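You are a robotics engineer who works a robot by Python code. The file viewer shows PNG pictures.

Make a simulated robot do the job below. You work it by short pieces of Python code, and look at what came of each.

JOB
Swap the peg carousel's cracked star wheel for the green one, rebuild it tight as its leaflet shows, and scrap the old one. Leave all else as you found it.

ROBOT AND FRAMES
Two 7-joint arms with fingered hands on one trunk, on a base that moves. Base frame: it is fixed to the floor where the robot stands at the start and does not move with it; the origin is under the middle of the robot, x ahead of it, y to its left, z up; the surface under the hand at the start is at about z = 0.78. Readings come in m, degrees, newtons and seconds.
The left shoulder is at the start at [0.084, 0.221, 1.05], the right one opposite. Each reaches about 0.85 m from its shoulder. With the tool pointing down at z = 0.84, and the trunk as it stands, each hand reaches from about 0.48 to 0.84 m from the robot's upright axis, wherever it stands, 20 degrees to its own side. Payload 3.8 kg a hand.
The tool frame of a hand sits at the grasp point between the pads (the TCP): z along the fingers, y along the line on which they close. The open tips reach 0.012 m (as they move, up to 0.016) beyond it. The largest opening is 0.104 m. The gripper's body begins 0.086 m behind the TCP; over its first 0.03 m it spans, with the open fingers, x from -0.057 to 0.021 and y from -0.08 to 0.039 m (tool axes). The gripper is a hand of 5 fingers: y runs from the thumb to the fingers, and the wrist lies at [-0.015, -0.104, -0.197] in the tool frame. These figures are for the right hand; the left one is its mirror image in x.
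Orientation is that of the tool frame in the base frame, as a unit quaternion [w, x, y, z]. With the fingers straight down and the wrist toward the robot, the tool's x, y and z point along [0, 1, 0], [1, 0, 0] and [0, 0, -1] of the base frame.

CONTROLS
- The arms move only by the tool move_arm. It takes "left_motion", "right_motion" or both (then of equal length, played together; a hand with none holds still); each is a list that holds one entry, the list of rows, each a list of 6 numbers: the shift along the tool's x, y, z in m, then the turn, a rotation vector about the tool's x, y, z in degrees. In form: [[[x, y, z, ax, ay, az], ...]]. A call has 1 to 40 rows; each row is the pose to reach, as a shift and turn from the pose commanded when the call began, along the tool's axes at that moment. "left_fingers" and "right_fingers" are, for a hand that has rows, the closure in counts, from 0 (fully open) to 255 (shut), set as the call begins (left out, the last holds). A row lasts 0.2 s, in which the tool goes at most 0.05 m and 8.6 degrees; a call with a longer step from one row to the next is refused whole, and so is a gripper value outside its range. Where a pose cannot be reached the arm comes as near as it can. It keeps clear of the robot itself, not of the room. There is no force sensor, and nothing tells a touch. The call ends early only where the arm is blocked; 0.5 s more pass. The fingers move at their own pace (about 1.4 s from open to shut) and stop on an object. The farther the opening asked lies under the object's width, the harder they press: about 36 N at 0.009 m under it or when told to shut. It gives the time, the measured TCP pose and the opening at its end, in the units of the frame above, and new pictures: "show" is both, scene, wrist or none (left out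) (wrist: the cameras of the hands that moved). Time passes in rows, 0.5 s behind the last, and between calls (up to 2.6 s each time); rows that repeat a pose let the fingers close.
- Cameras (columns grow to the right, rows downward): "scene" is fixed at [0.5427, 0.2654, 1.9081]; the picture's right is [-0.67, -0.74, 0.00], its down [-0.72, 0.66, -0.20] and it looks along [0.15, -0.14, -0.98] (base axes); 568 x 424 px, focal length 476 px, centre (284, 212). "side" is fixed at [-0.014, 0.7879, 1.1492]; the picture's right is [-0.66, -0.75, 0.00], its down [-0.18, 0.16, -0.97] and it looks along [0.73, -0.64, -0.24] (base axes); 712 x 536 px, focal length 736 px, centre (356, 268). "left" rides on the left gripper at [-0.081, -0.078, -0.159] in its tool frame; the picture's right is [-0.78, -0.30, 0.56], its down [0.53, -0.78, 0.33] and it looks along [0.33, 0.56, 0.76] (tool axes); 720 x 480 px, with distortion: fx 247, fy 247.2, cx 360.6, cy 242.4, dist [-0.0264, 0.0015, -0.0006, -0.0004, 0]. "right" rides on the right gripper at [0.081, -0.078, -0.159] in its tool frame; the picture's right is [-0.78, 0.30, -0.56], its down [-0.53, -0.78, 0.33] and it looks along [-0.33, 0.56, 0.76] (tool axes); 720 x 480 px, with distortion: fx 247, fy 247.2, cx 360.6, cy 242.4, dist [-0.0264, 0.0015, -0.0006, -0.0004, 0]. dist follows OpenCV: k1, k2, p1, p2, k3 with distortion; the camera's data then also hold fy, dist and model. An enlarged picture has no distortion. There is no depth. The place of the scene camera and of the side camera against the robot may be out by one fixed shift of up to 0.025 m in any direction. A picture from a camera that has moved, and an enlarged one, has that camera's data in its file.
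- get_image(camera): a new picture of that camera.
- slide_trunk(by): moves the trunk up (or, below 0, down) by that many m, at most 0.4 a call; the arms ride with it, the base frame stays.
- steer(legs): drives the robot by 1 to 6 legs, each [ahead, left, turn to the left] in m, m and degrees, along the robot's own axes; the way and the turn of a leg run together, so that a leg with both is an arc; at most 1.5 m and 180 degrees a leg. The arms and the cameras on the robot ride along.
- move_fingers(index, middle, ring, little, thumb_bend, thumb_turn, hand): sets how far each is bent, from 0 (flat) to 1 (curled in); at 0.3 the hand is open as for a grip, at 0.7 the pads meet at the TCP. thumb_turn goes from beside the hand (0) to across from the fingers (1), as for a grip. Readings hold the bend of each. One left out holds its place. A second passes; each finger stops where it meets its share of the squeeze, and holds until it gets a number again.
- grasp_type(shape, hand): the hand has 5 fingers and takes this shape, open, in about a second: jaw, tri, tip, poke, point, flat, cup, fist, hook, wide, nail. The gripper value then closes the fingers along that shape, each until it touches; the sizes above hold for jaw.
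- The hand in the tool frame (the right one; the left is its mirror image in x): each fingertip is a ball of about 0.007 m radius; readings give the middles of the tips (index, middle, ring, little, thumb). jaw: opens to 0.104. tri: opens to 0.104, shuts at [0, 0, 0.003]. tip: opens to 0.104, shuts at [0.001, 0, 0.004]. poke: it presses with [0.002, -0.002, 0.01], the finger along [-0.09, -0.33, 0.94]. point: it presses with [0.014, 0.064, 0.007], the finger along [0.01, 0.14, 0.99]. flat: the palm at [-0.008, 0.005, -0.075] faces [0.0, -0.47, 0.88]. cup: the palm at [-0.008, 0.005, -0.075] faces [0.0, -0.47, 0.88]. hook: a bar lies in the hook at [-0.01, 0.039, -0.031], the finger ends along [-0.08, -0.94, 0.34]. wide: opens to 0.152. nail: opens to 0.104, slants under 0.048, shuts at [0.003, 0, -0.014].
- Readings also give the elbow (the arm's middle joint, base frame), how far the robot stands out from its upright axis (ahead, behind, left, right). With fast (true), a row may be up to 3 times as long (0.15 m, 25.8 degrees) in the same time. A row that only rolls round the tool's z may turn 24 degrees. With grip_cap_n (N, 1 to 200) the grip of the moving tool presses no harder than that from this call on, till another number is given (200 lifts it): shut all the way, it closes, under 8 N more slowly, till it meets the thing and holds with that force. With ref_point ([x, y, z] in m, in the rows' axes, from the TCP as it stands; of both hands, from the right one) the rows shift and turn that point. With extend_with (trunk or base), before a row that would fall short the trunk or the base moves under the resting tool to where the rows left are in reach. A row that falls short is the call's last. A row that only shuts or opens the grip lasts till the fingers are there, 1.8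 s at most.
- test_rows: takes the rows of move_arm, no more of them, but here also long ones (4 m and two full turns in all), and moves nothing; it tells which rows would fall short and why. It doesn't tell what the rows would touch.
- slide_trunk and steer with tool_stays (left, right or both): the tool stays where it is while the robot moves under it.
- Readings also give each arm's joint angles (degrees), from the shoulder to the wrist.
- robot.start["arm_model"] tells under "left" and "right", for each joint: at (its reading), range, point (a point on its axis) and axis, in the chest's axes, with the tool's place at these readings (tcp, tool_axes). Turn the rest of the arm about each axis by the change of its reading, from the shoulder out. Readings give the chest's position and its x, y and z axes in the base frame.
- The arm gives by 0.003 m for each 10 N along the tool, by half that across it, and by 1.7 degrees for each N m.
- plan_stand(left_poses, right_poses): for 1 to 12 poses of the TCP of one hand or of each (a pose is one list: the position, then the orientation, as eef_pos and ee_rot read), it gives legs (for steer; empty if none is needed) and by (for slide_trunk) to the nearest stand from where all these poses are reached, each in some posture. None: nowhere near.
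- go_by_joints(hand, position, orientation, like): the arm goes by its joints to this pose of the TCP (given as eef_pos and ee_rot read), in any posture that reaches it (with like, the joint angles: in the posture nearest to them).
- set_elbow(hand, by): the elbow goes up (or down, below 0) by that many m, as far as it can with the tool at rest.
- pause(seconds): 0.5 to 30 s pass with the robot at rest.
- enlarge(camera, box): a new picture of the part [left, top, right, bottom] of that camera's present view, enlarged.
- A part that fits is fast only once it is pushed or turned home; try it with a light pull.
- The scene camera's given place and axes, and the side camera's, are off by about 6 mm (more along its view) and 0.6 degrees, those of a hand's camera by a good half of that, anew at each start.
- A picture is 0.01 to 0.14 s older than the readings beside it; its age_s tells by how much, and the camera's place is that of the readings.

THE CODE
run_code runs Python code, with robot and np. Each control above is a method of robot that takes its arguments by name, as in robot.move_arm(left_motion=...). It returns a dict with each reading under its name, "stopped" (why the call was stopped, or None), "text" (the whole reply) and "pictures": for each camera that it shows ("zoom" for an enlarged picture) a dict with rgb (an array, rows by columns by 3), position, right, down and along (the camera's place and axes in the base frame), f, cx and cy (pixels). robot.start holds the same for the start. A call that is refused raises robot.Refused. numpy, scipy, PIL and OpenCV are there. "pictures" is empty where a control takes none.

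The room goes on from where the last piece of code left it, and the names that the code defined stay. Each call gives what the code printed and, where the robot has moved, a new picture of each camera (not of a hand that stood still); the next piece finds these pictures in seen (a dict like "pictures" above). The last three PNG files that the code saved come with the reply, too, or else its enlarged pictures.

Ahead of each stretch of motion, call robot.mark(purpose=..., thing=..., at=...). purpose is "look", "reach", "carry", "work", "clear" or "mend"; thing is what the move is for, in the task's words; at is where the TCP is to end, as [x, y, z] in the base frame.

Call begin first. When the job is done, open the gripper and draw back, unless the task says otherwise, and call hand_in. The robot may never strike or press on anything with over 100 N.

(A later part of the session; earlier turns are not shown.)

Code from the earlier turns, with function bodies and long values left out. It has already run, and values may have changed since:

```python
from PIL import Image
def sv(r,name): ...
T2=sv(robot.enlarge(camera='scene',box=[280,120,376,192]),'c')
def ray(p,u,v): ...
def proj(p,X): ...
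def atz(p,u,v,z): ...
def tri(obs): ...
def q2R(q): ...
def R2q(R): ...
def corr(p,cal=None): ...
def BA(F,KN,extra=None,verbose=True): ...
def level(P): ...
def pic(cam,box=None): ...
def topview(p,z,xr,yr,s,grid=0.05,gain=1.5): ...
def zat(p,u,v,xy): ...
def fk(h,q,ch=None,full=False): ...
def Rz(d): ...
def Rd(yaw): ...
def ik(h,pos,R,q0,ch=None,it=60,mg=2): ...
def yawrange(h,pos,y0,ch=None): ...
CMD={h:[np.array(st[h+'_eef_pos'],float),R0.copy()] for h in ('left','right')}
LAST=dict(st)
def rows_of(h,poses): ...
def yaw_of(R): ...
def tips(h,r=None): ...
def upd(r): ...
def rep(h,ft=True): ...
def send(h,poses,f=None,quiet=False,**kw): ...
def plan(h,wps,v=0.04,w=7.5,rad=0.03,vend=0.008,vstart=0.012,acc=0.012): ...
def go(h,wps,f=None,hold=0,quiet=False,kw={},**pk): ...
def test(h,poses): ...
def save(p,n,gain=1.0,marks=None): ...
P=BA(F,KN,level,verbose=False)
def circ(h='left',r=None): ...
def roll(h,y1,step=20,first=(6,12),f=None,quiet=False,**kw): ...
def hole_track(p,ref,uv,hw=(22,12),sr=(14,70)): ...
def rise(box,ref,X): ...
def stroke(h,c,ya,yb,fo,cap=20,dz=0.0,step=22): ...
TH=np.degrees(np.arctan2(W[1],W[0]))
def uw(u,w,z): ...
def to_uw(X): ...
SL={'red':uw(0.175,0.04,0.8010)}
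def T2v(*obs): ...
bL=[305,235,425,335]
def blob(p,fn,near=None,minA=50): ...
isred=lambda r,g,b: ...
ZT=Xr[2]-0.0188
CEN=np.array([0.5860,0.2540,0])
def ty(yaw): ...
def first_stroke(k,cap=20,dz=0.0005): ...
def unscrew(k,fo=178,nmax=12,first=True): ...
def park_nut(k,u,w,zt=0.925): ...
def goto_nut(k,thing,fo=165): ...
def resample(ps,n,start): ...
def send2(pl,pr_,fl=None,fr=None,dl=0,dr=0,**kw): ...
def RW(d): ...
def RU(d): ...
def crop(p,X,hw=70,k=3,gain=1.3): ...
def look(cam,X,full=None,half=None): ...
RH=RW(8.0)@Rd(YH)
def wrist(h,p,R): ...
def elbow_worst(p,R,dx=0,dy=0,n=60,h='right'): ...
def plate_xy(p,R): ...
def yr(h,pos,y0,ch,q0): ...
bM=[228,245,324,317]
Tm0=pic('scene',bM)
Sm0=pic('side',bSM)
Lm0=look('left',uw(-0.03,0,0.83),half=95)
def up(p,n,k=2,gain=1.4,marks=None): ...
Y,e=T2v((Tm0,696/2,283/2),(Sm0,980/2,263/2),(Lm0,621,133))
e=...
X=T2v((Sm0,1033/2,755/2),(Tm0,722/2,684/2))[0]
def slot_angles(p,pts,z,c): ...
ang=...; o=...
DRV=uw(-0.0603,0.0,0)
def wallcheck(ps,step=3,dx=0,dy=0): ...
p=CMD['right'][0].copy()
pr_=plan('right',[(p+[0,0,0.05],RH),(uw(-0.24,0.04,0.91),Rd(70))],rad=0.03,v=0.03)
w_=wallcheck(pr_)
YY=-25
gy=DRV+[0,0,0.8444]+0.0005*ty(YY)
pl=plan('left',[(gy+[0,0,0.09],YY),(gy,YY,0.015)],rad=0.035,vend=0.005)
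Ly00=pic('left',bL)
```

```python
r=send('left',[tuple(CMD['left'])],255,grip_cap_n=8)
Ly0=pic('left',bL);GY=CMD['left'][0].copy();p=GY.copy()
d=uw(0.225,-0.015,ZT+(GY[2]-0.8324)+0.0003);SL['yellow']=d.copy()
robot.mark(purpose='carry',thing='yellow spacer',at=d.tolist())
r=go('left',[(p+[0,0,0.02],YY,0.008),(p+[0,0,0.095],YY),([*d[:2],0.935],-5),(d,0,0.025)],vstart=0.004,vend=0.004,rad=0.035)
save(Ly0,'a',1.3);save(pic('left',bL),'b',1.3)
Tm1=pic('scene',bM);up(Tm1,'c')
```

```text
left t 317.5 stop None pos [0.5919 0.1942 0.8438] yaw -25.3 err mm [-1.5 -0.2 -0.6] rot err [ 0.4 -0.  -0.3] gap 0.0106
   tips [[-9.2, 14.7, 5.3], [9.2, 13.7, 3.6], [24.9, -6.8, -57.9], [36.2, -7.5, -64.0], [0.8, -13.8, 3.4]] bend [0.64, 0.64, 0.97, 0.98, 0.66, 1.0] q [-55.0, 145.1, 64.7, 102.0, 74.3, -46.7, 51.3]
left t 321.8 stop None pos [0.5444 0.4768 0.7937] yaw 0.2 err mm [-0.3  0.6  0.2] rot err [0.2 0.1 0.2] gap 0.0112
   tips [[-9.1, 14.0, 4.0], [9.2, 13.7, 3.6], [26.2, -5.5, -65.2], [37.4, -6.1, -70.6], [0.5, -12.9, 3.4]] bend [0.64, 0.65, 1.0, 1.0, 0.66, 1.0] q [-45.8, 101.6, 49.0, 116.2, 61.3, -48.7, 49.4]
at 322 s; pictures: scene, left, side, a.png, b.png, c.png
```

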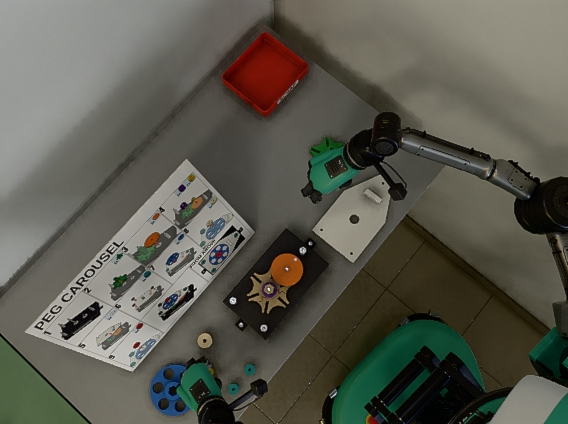

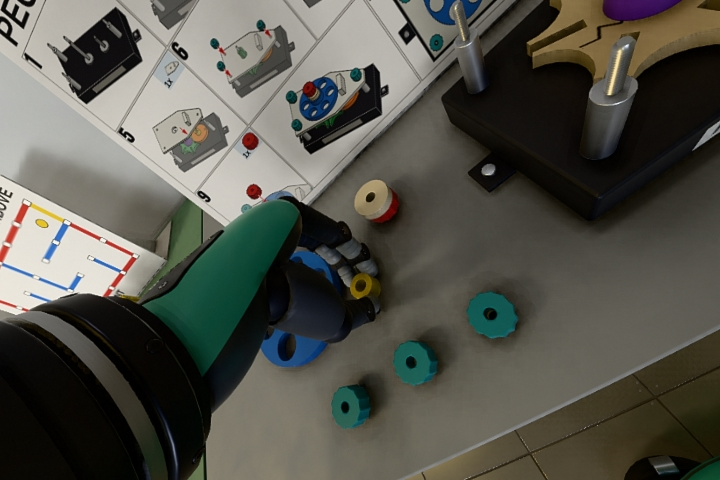

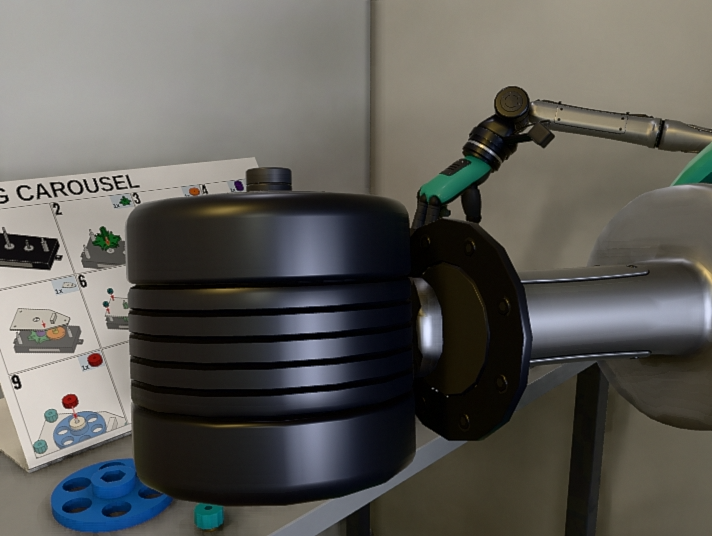

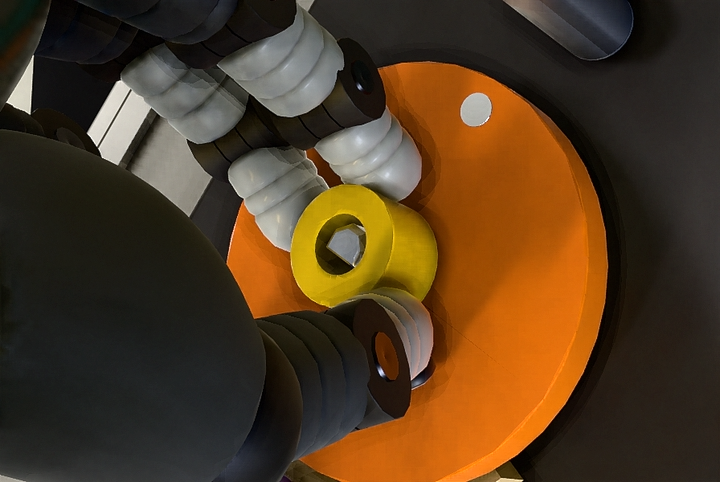

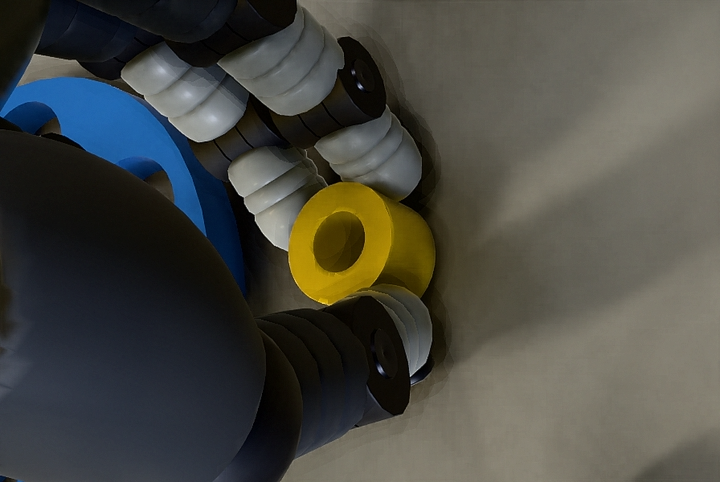

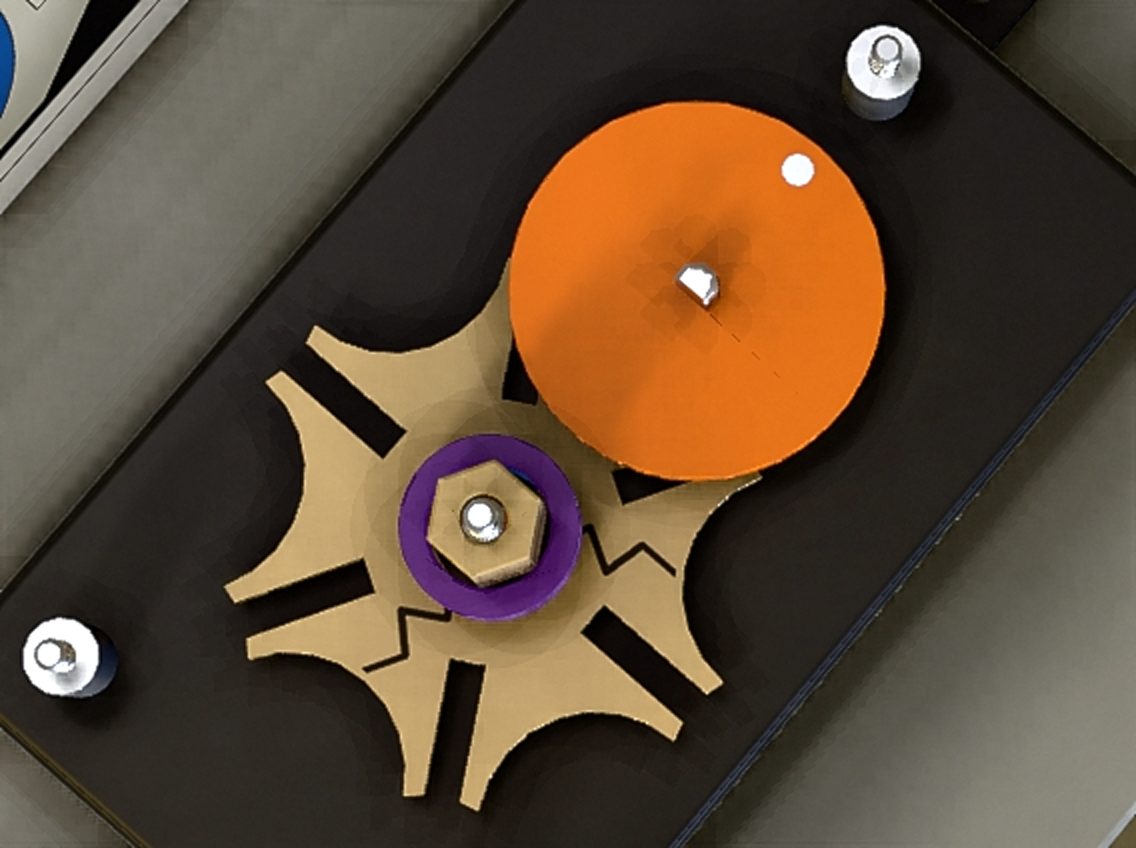

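```python
print(LAST['left_elbow'])
p=CMD['left'][0].copy()
robot.mark(purpose='clear',thing='yellow spacer',at=(p+[0,0,0.04]).tolist())
send('left',[tuple(CMD['left'])],180,quiet=True)
YP=-5;gp=CEN+[0,0,0.8425]+0.001*ty(YP)
robot.mark(purpose='reach',thing='purple spacer',at=gp.tolist())
r=go('left',[(p+[0,0,0.13],0),(gp+[0,0,0.095],YP),(gp,YP,0.018)],f=148,rad=0.035,vend=0.005)
Lp00=pic('left',bL);save(Lp00,'a',1.3);save(pic('side',[295,300,415,390]),'b',1.3)
```

```text
[0.1626, 0.652, 1.0687]
left t 327.3 stop None pos [0.5854 0.2531 0.8414] yaw -4.8 err mm [-1.6 -0.8 -1.1] rot err [ 0.2 -0.   0.2] gap 0.0395
   tips [[-7.9, 29.2, 5.0], [9.8, 28.9, 4.0], [25.0, -7.2, -56.4], [37.5, -7.7, -62.3], [0.3, -28.3, 3.1]] bend [0.53, 0.53, 0.95, 0.96, 0.55, 1.0] q [-50.7, 140.2, 60.0, 108.7, 66.3, -55.8, 74.1]
at 327 s; pictures: scene, left, side, a.png, b.png
```

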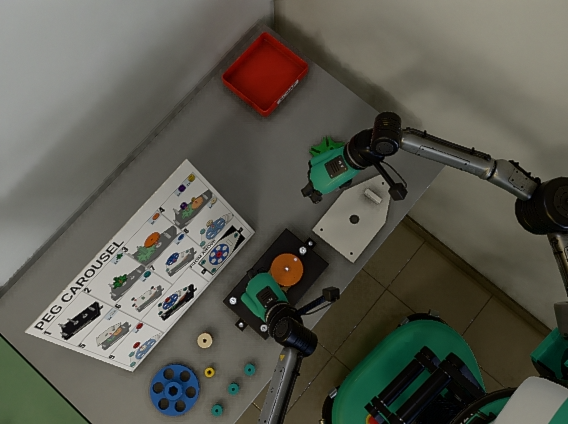

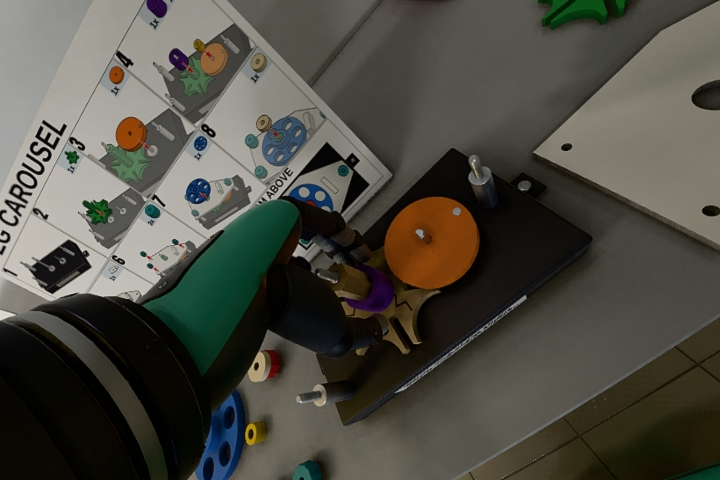

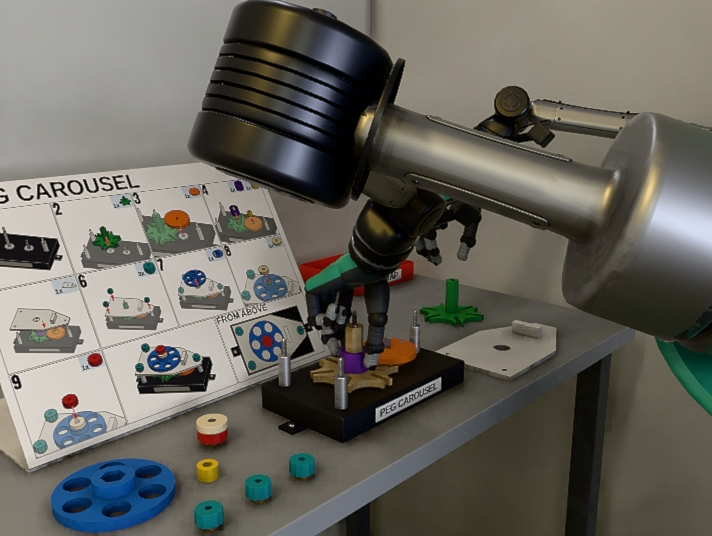

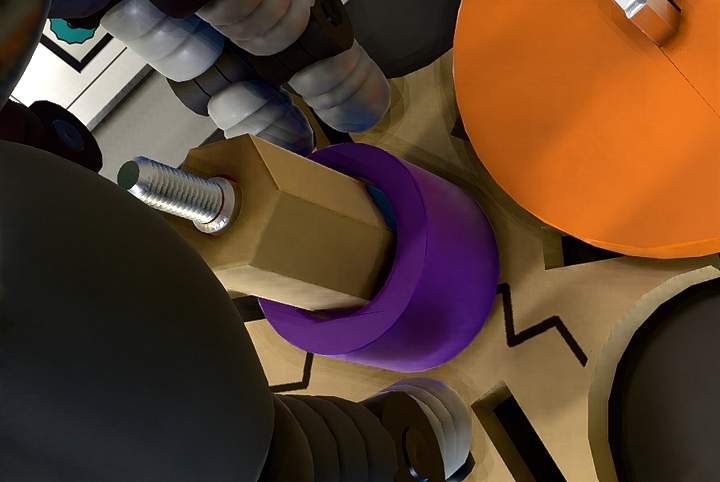

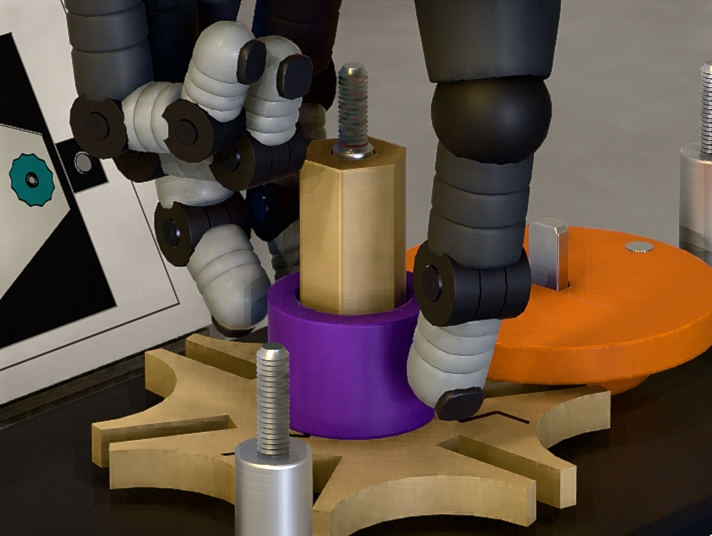

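```python
CMD['left'][0]=CMD['left'][0]+[-0.0010,-0.0003,-0.0005]
r=send('left',[tuple(CMD['left'])],255,grip_cap_n=10)
Lp0=pic('left',bL);GP=CMD['left'][0].copy();p=GP.copy()
d=uw(0.142,-0.02,ZT+(GP[2]-0.8228)+0.0003);SL['purple']=d.copy()
robot.mark(purpose='carry',thing='purple spacer',at=d.tolist())
r=go('left',[(p+[0,0,0.055],YP,0.012),(p+[0,0,0.10],YP,0.02),([*d[:2],0.93],-15),(d,-20,0.025)],vstart=0.004,vend=0.004,rad=0.02)
save(Lp0,'a',1.3);save(pic('left',bL),'b',1.3)
Tm2=pic('scene',bM);up(Tm2,'c')
```

```text
left t 328.5 stop None pos [0.5855 0.253  0.8411] yaw -4.8 err mm [-0.5 -0.6 -0.9] rot err [ 0.2 -0.   0.2] gap 0.026
   tips [[-8.5, 19.9, 3.4], [8.8, 20.8, 4.4], [24.6, -6.3, -57.9], [36.3, -8.2, -64.6], [-0.1, -22.3, 3.2]] bend [0.59, 0.59, 0.97, 0.97, 0.6, 1.0] q [-50.7, 140.2, 60.0, 108.7, 66.2, -55.8, 74.2]
left t 332.4 stop None pos [0.5501 0.3926 0.8004] yaw -20.0 err mm [ 0.7 -0.5 -0.3] rot err [0.  0.2 0. ] gap 0.0264
   tips [[-8.5, 19.9, 3.4], [8.5, 21.2, 3.1], [25.3, -4.8, -64.8], [37.3, -6.1, -71.2], [1.3, -21.5, 3.1]] bend [0.6, 0.6, 1.0, 1.0, 0.6, 1.0] q [-49.5, 111.5, 51.5, 114.8, 71.4, -40.4, 34.9]
at 332 s; pictures: scene, left, side, a.png, b.png, c.png
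```

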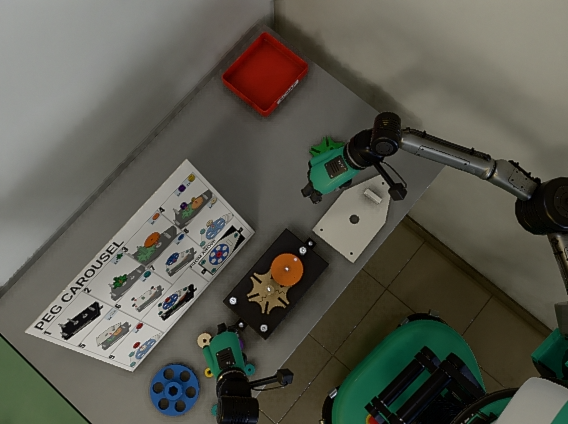

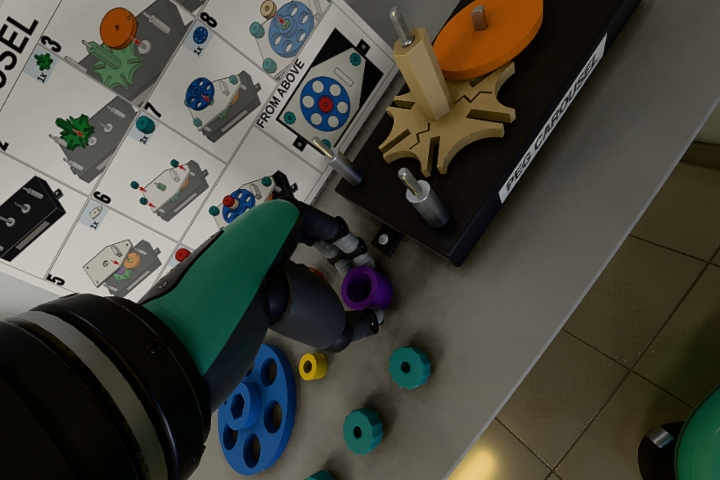

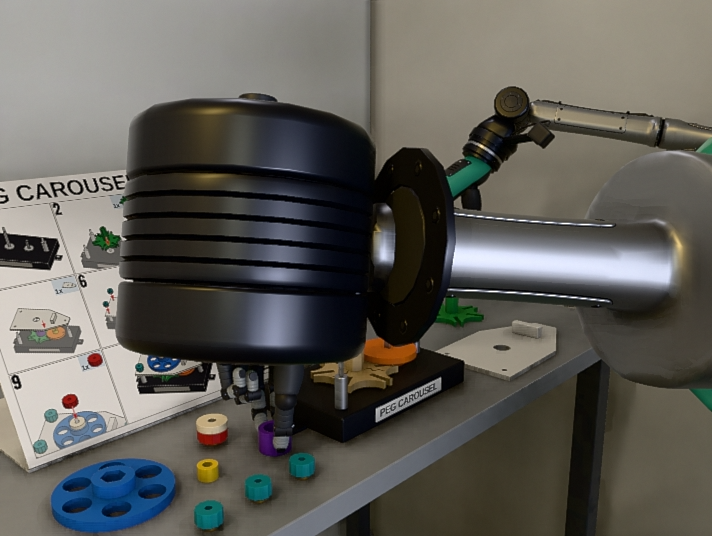

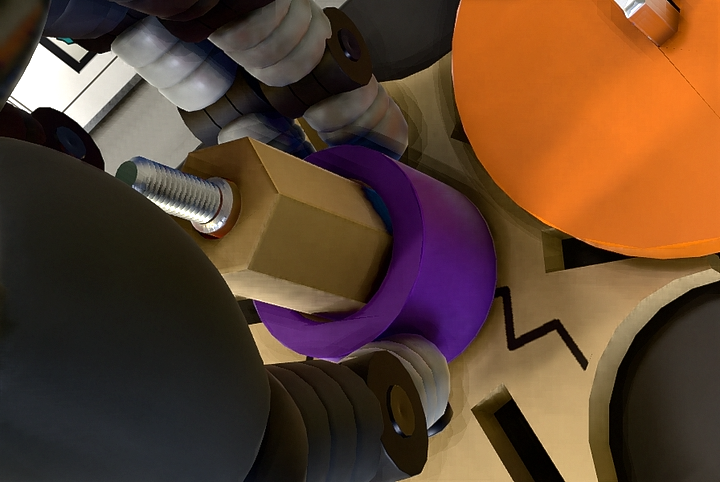

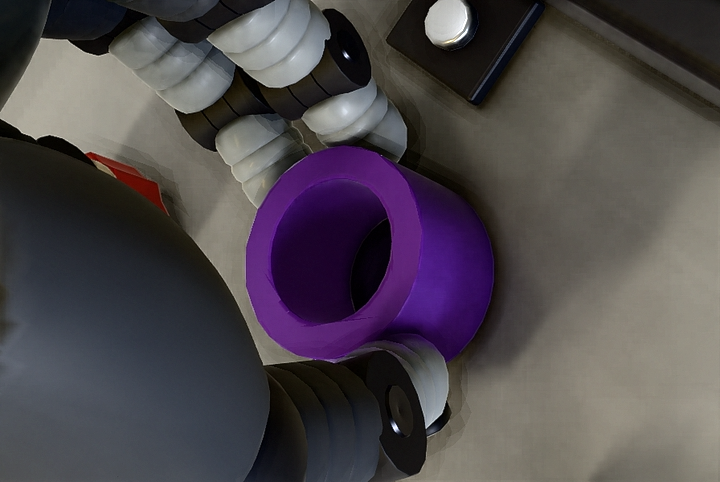

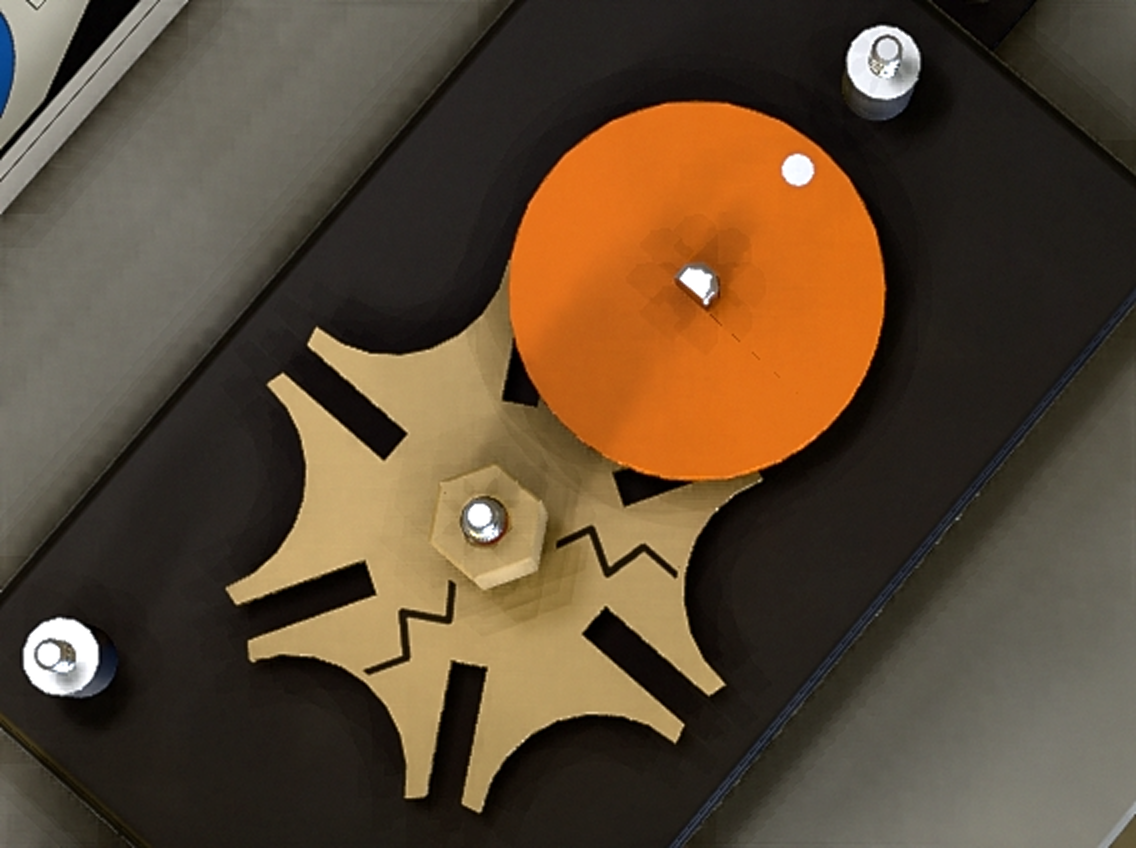

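```python
p=CMD['left'][0].copy()
robot.mark(purpose='clear',thing='purple spacer',at=(p+[0,0,0.04]).tolist())
send('left',[tuple(CMD['left'])],158,quiet=True)
YO=-18;go_=DRV+[0,0,0.8322]+0.0005*ty(YO)
robot.mark(purpose='reach',thing='orange drive disc',at=go_.tolist())
ps=plan('left',[(p+[0,0,0.13],-20),(go_+[0,0,0.10],YO),(go_,YO,0.018)],rad=0.035,vend=0.005)
i0=next(i for i,(q_,R) in enumerate(ps) if q_[2]>p[2]+0.03)
send('left',ps[:i0+1],quiet=True)
r=send('left',ps[i0+1:],45)
bO=[285,215,465,365]
Lo00=pic('left',bO);save(Lo00,'a',1.3);save(pic('side',[325,295,445,385]),'b',1.3)
save(look('right',DRV+[0,0,0.83]),'c',1.4)
```

```text
left t 337.9 stop None pos [0.5933 0.1941 0.8316] yaw -18.4 err mm [-0.1 -0.3 -0.6] rot err [ 0.1  0.1 -0.4] gap 0.0843
   tips [[-9.3, 49.9, 4.1], [8.2, 49.8, 4.1], [23.5, -6.7, -56.2], [36.0, -7.5, -62.1], [0.1, -50.9, 2.4]] bend [0.37, 0.37, 0.95, 0.96, 0.38, 0.98] q [-56.9, 146.6, 64.9, 102.2, 68.5, -50.1, 62.1]
at 338 s; pictures: scene, left, side, a.png, b.png, c.png
```

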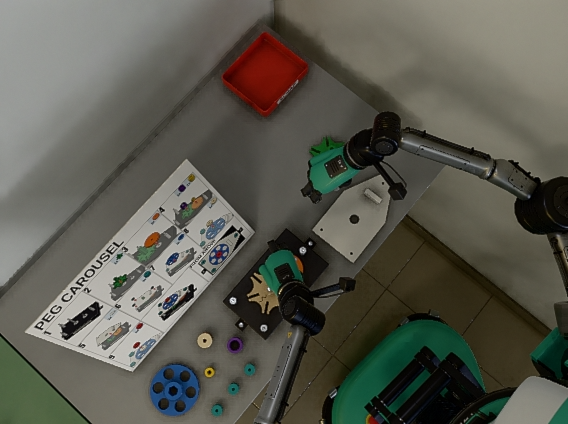

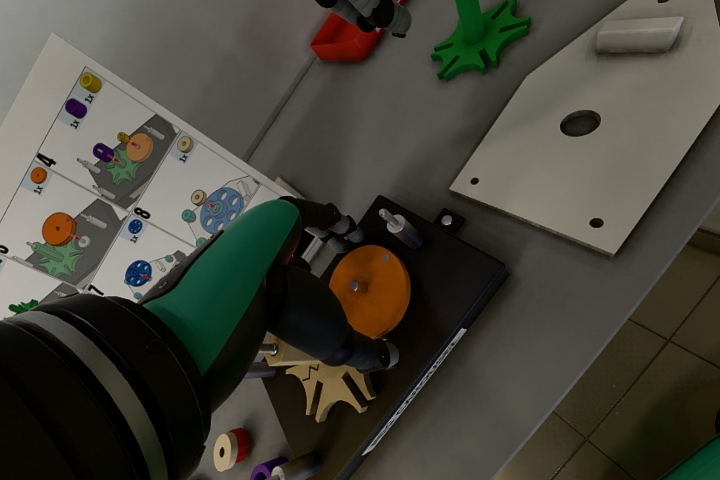

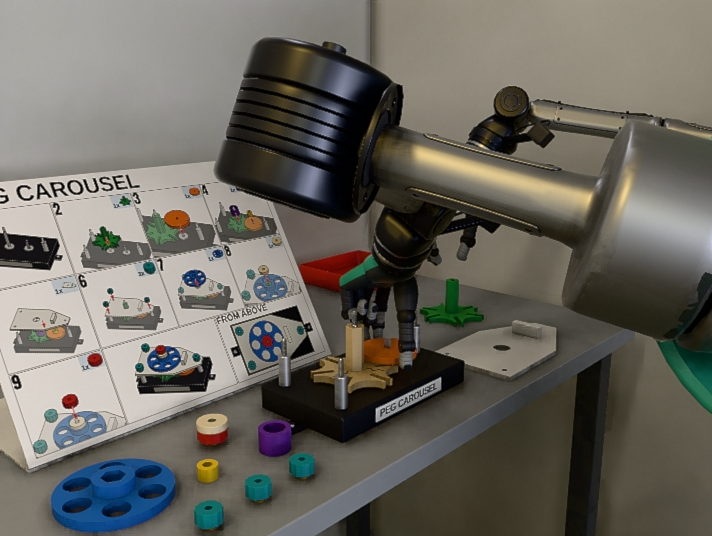

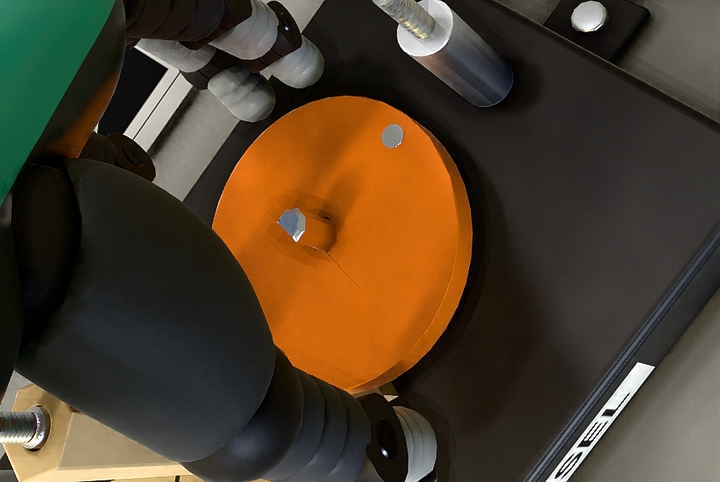

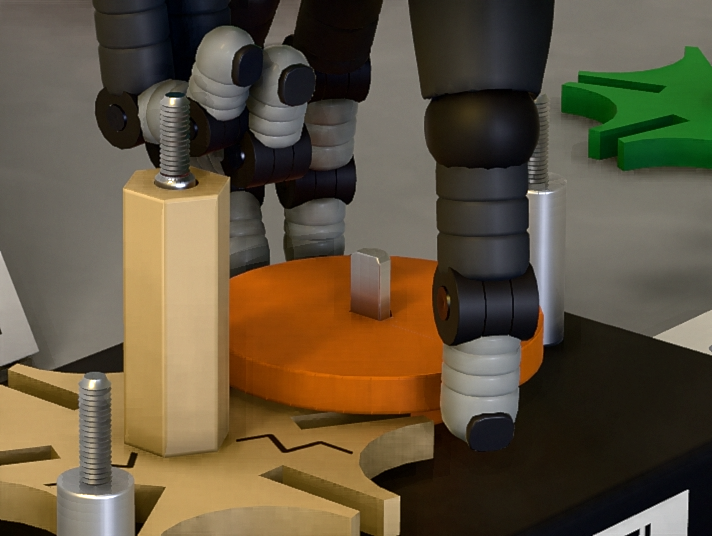

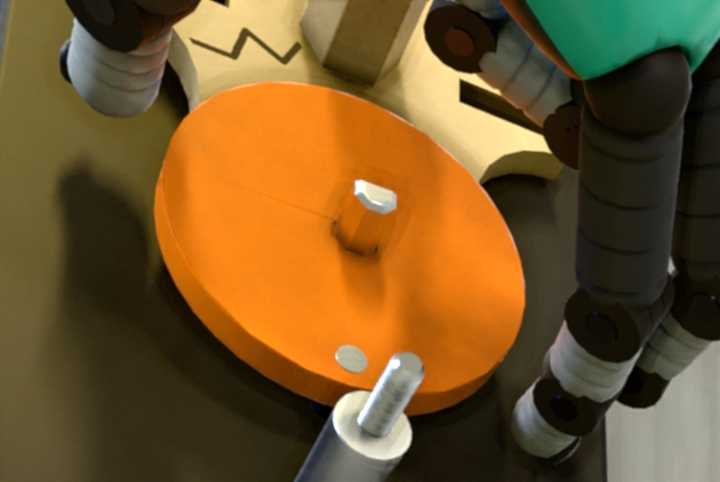

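```python
r=send('left',[tuple(CMD['left'])],255,grip_cap_n=14)
bOz=[315,240,435,320];bSO=[325,280,445,370]
Lo0=pic('left',bO);Lo0z=pic('left',bOz);So0=pic('side',bSO);Ro0=look('right',DRV+[0,0,0.83]);GO=CMD['left'][0].copy();p=GO.copy()
robot.mark(purpose='carry',thing='orange drive disc (held aside)',at=uw(0.16,0,0.95).tolist())
r=go('left',[(p+[0,0,0.038],YO,0.007)],vstart=0.003,vend=0.005)
Lo1=pic('left',bO);Lo1z=pic('left',bOz);So1=pic('side',bSO);Ro1=look('right',DRV+[0,0,0.85]);GO1=CMD['left'][0].copy()
Image.fromarray(np.clip(np.vstack([Lo0z['rgb'],Lo1z['rgb']])*1.3,0,255).astype(np.uint8)).save('a.png')
Image.fromarray(np.clip(np.vstack([So0['rgb'],So1['rgb']])*1.4,0,255).astype(np.uint8)).save('b.png');save(Ro1,'c',1.4)
```

```text
left t 339.5 stop None pos [0.5927 0.1934 0.8313] yaw -18.2 err mm [-0.7 -1.  -0.9] rot err [ 0.   0.2 -0.2] gap 0.0653
   tips [[-10.0, 39.7, 3.8], [9.5, 41.2, 3.5], [25.0, -7.1, -60.4], [36.3, -7.4, -65.9], [0.5, -39.5, 2.6]] bend [0.45, 0.44, 0.98, 1.0, 0.46, 0.99] q [-56.9, 146.6, 64.9, 102.2, 68.5, -50.1, 62.1]
left t 341.1 stop None pos [0.593  0.1942 0.8705] yaw -18.2 err mm [-0.4 -0.2  0.3] rot err [ 0.   0.2 -0.2] gap 0.065
   tips [[-10.0, 39.7, 3.8], [8.2, 40.3, 3.5], [24.7, -5.3, -64.8], [36.8, -5.1, -71.8], [0.5, -39.5, 2.6]] bend [0.45, 0.44, 1.0, 1.0, 0.45, 0.99] q [-53.0, 146.0, 66.6, 102.2, 74.2, -52.5, 58.5]
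at 341 s; pictures: scene, left, side, a.png, b.png, c.png
```

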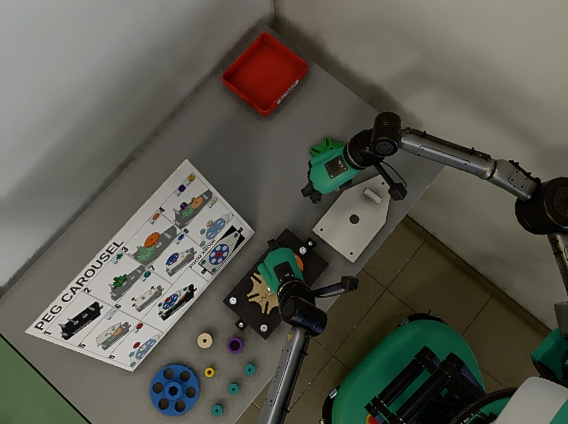

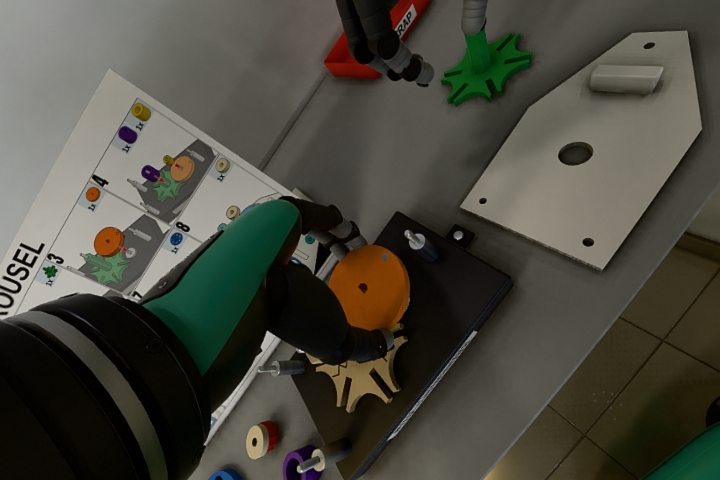

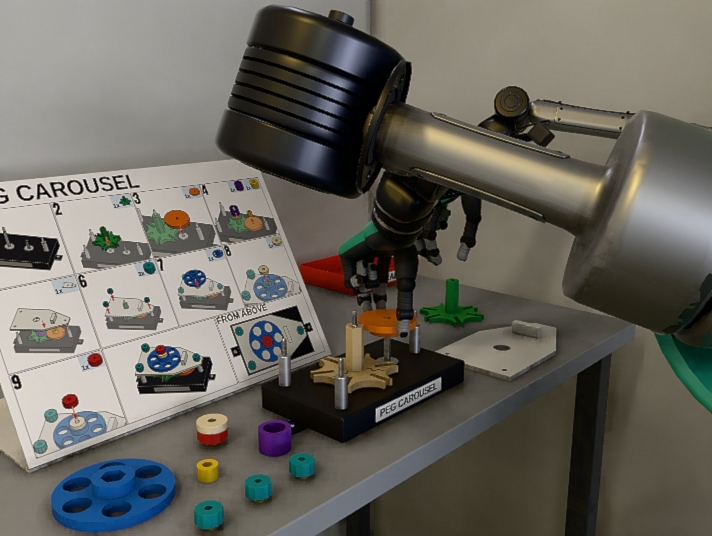

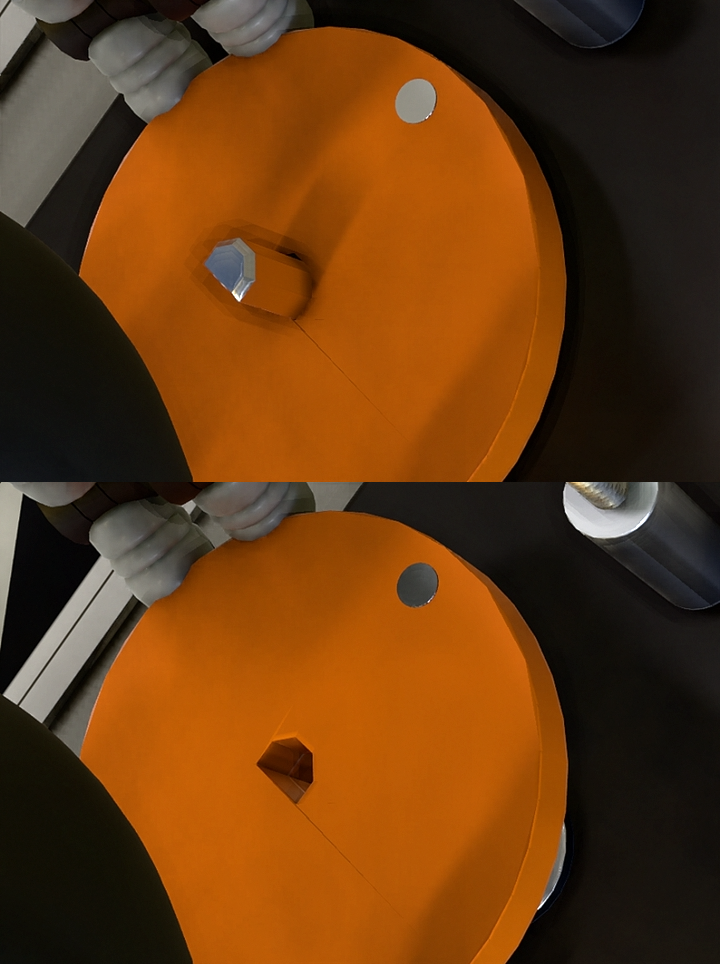

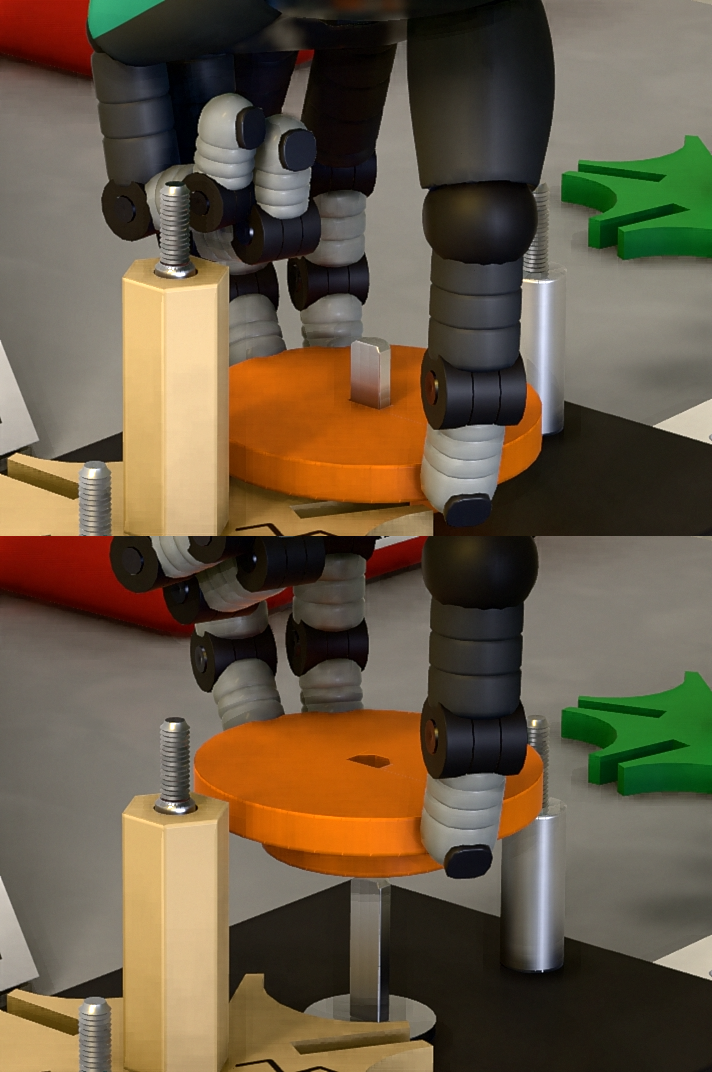

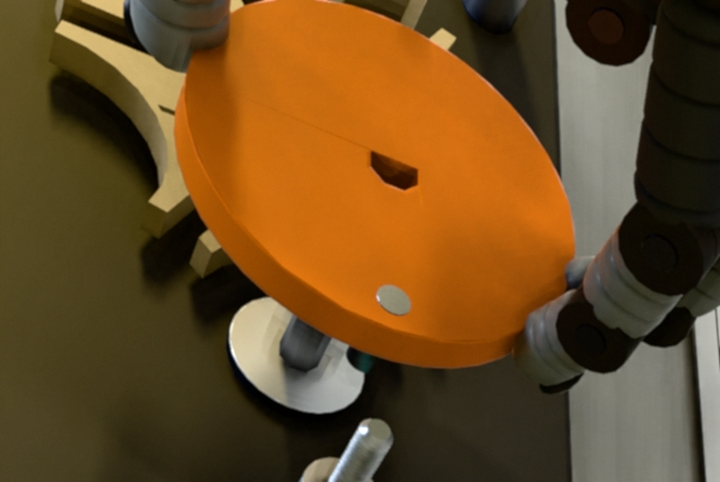

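```python
p=CMD['left'][0].copy()
SB=uw(0.19,0.0,0.99)
pl=plan('left',[(p+[0,0,0.085],YO),(SB,YO)],rad=0.04,v=0.03,vstart=0.008,acc=0.008)
YW=TH+30;gw=CEN+[0,0,0.869]+0.0005*ty(YW)
pr_=plan('right',[(uw(-0.17,0.03,0.935),Rd(55))],v=0.012)
print(len(pl),len(pr_),wallcheck(pr_))
r=send2(pl,pr_,fr=180)
Tm3=pic('scene',bM);up(Tm3,'a')
robot.mark(purpose='reach',thing='cracked star wheel',at=gw.tolist())
r=go('right',[(gw+[0,0,0.07],YW),(gw,YW,0.015)],rad=0.03,vend=0.005)
bRz=[295,235,415,335]
Rw00=pic('right',bRz);save(Rw00,'b',1.3);save(pic('side',[295,280,415,370]),'c',1.3)
```

```text
13 7 (np.float64(-0.443), 0)
left t 344.4 stop None pos [0.565  0.4424 0.9882] yaw -18.2 err mm [ 1.3 -0.7 -1.8] rot err [-0.1  0.1 -0.2] gap 0.0652
   tips [[-9.1, 38.5, 3.5], [8.2, 40.3, 3.5], [24.6, -4.8, -64.9], [36.8, -5.1, -71.8], [1.4, -39.7, 2.3]] bend [0.45, 0.44, 1.0, 1.0, 0.46, 1.0] q [-37.3, 108.8, 69.1, 104.7, 95.6, -65.7, 15.7]
right t 344.4 stop None pos [0.6355 0.0895 0.9356] yaw 55.2 err mm [-0.1  0.4  0.6] rot err [0.1 0.2 0.2] gap 0.0304
   tips [[9.1, 22.5, 4.4], [-9.9, 21.6, 4.6], [-25.6, -6.4, -54.7], [-36.2, -8.6, -61.5], [-0.3, -23.0, 2.8]] bend [0.58, 0.58, 0.95, 0.96, 0.58, 1.0] q [113.5, 34.9, -88.2, 79.2, 102.8, -61.5, -11.6]
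right t 347.0 stop None pos [0.5856 0.2533 0.8695] yaw 36.4 err mm [-0.8 -1.   0.5] rot err [ 0.1  0.2 -0.3] gap 0.0304
   tips [[9.1, 22.5, 4.4], [-9.9, 21.6, 4.6], [-25.6, -6.4, -54.7], [-36.2, -8.6, -61.5], [-0.3, -23.0, 2.8]] bend [0.58, 0.58, 0.95, 0.96, 0.58, 1.0] q [116.6, 14.4, -101.8, 85.7, 78.0, -52.4, 42.6]
at 347 s; pictures: scene, right, left, side, a.png, b.png, c.png
```

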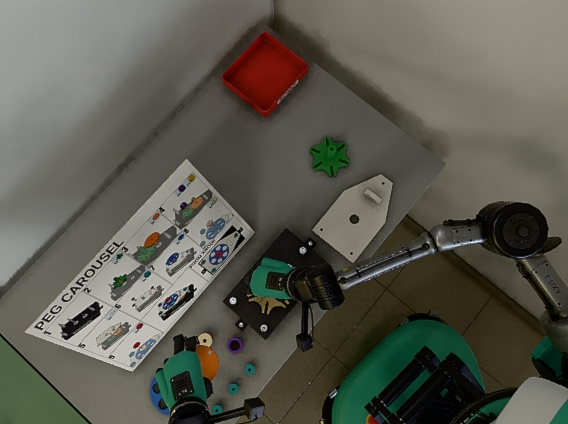

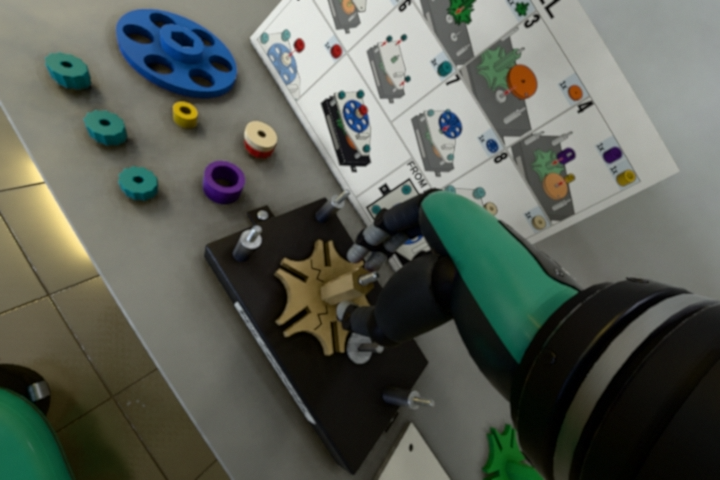

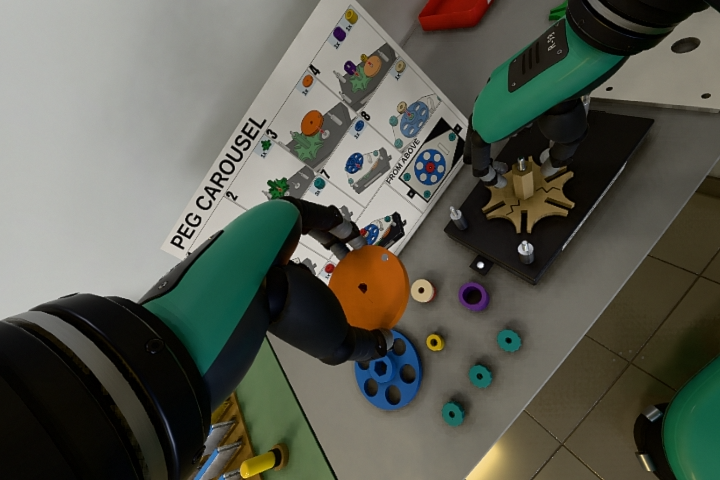

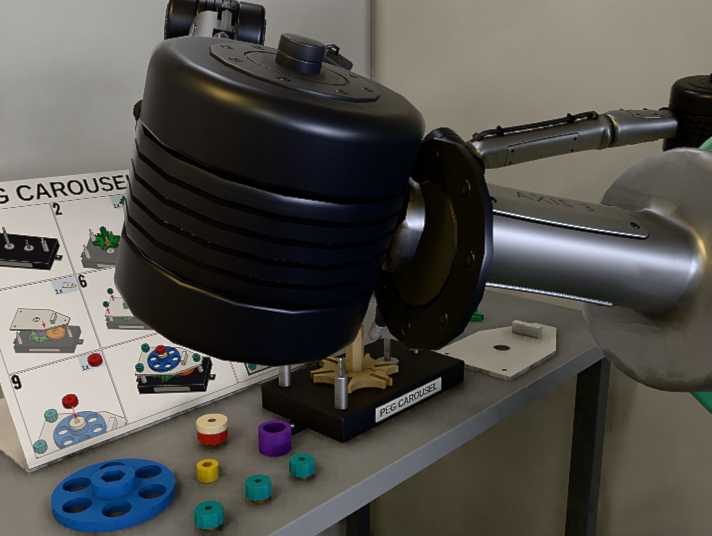

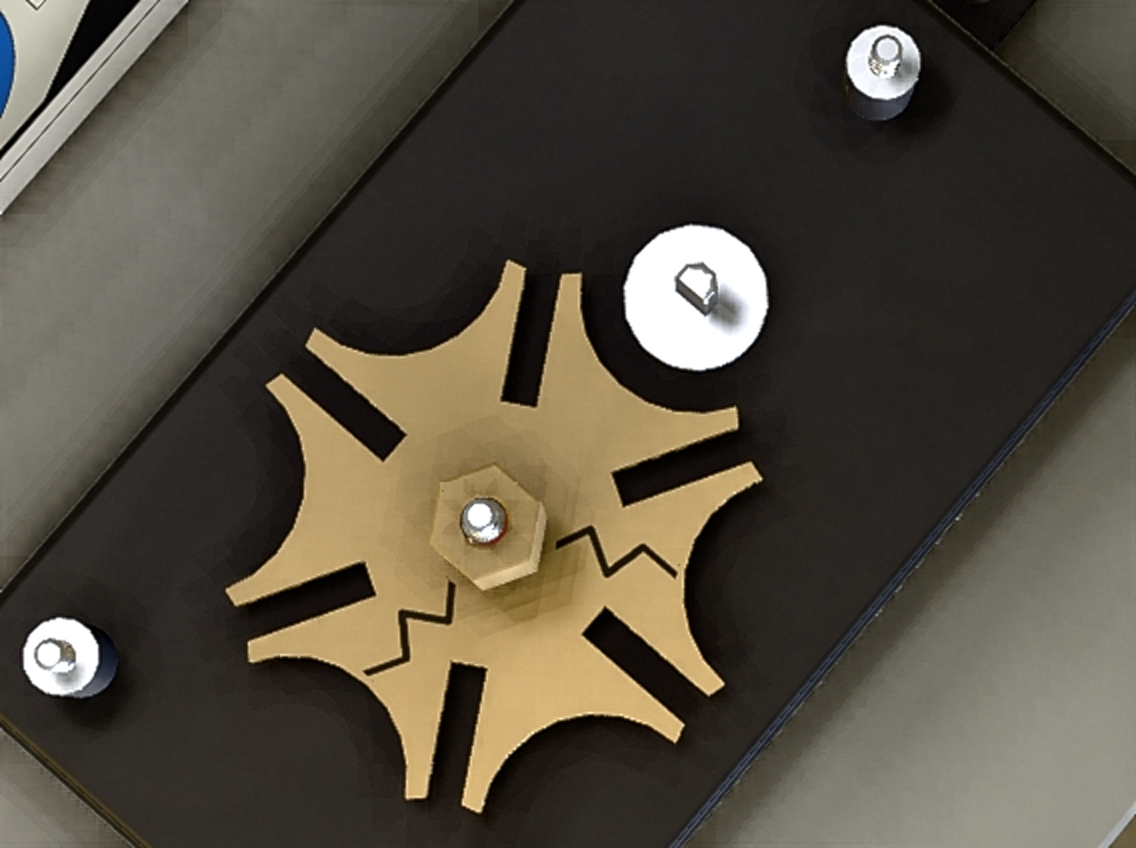

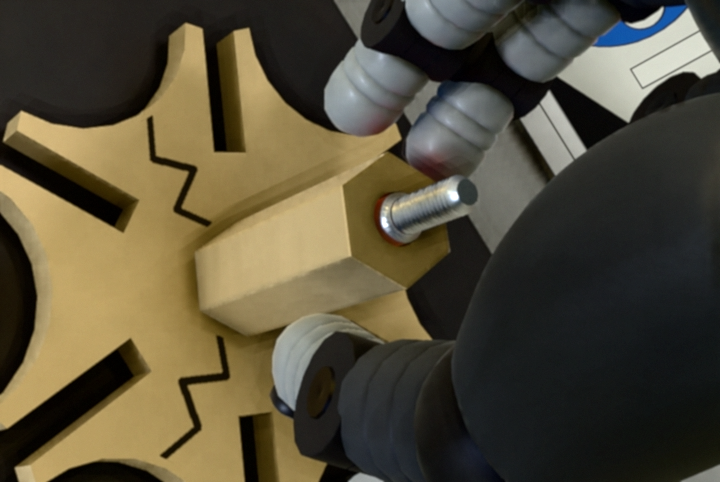

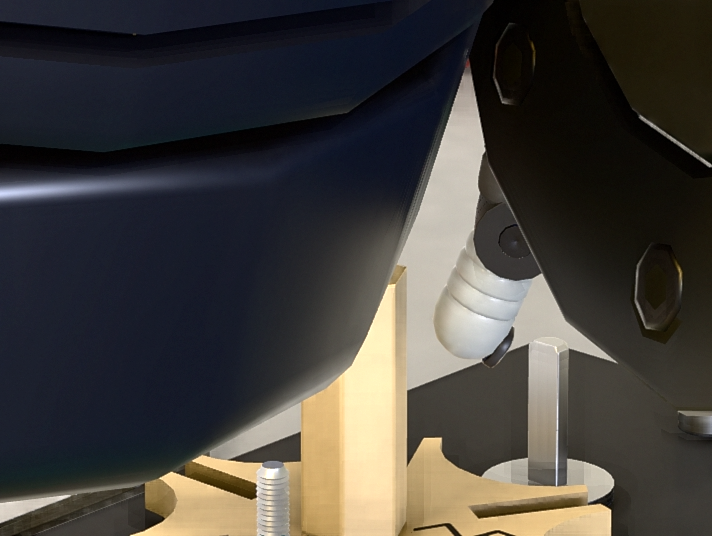

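```python
r=send('right',[tuple(CMD['right'])],255,grip_cap_n=16)
bRw=[260,220,440,370]
Rw0=pic('right',bRw);Rw0z=pic('right',bRz);bLw=[465,120,585,240];Lw0=pic('left',bLw);GWH=CMD['right'][0].copy();p=GWH.copy()
dO=uw(-0.21,0.115,ZT+(GWH[2]-0.8151)+0.0004);SL['old']=dO.copy()
robot.mark(purpose='carry',thing='cracked star wheel',at=dO.tolist())
r=go('right',[(p+[0,0,0.09],YW,0.011)],vstart=0.003,vend=0.008)
Rw1=pic('right',bRw);Rw1z=pic('right',bRz);Lw1=pic('left',[470,60,650,220])
Image.fromarray(np.clip(np.vstack([Rw0['rgb'],Rw1['rgb']])*1.2,0,255).astype(np.uint8)).save('a.png');save(Lw1,'b',1.3)
```

```text
right t 348.6 stop None pos [0.5856 0.2538 0.8699] yaw 36.4 err mm [-0.8 -0.5  0.9] rot err [ 0.1  0.2 -0.3] gap 0.012
   tips [[9.7, 10.1, 4.0], [-10.7, 13.0, 3.8], [-25.0, -6.5, -60.3], [-35.6, -7.2, -66.2], [0.6, -13.5, 1.6]] bend [0.67, 0.66, 0.98, 0.99, 0.64, 1.0] q [116.6, 14.4, -101.7, 85.6, 78.0, -52.4, 42.6]
right t 350.9 stop None pos [0.5864 0.2541 0.9614] yaw 36.4 err mm [-0.  -0.2  2.4] rot err [ 0.1  0.2 -0.3] gap 0.0118
   tips [[8.8, 9.8, 4.0], [-9.4, 13.8, 4.8], [-24.4, -4.8, -65.7], [-36.9, -5.8, -70.4], [-1.1, -14.8, 1.4]] bend [0.68, 0.65, 1.0, 1.0, 0.64, 1.0] q [122.4, 13.9, -94.8, 82.0, 86.2, -60.7, 36.4]
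at 351 s; pictures: scene, right, side, a.png, b.png
```

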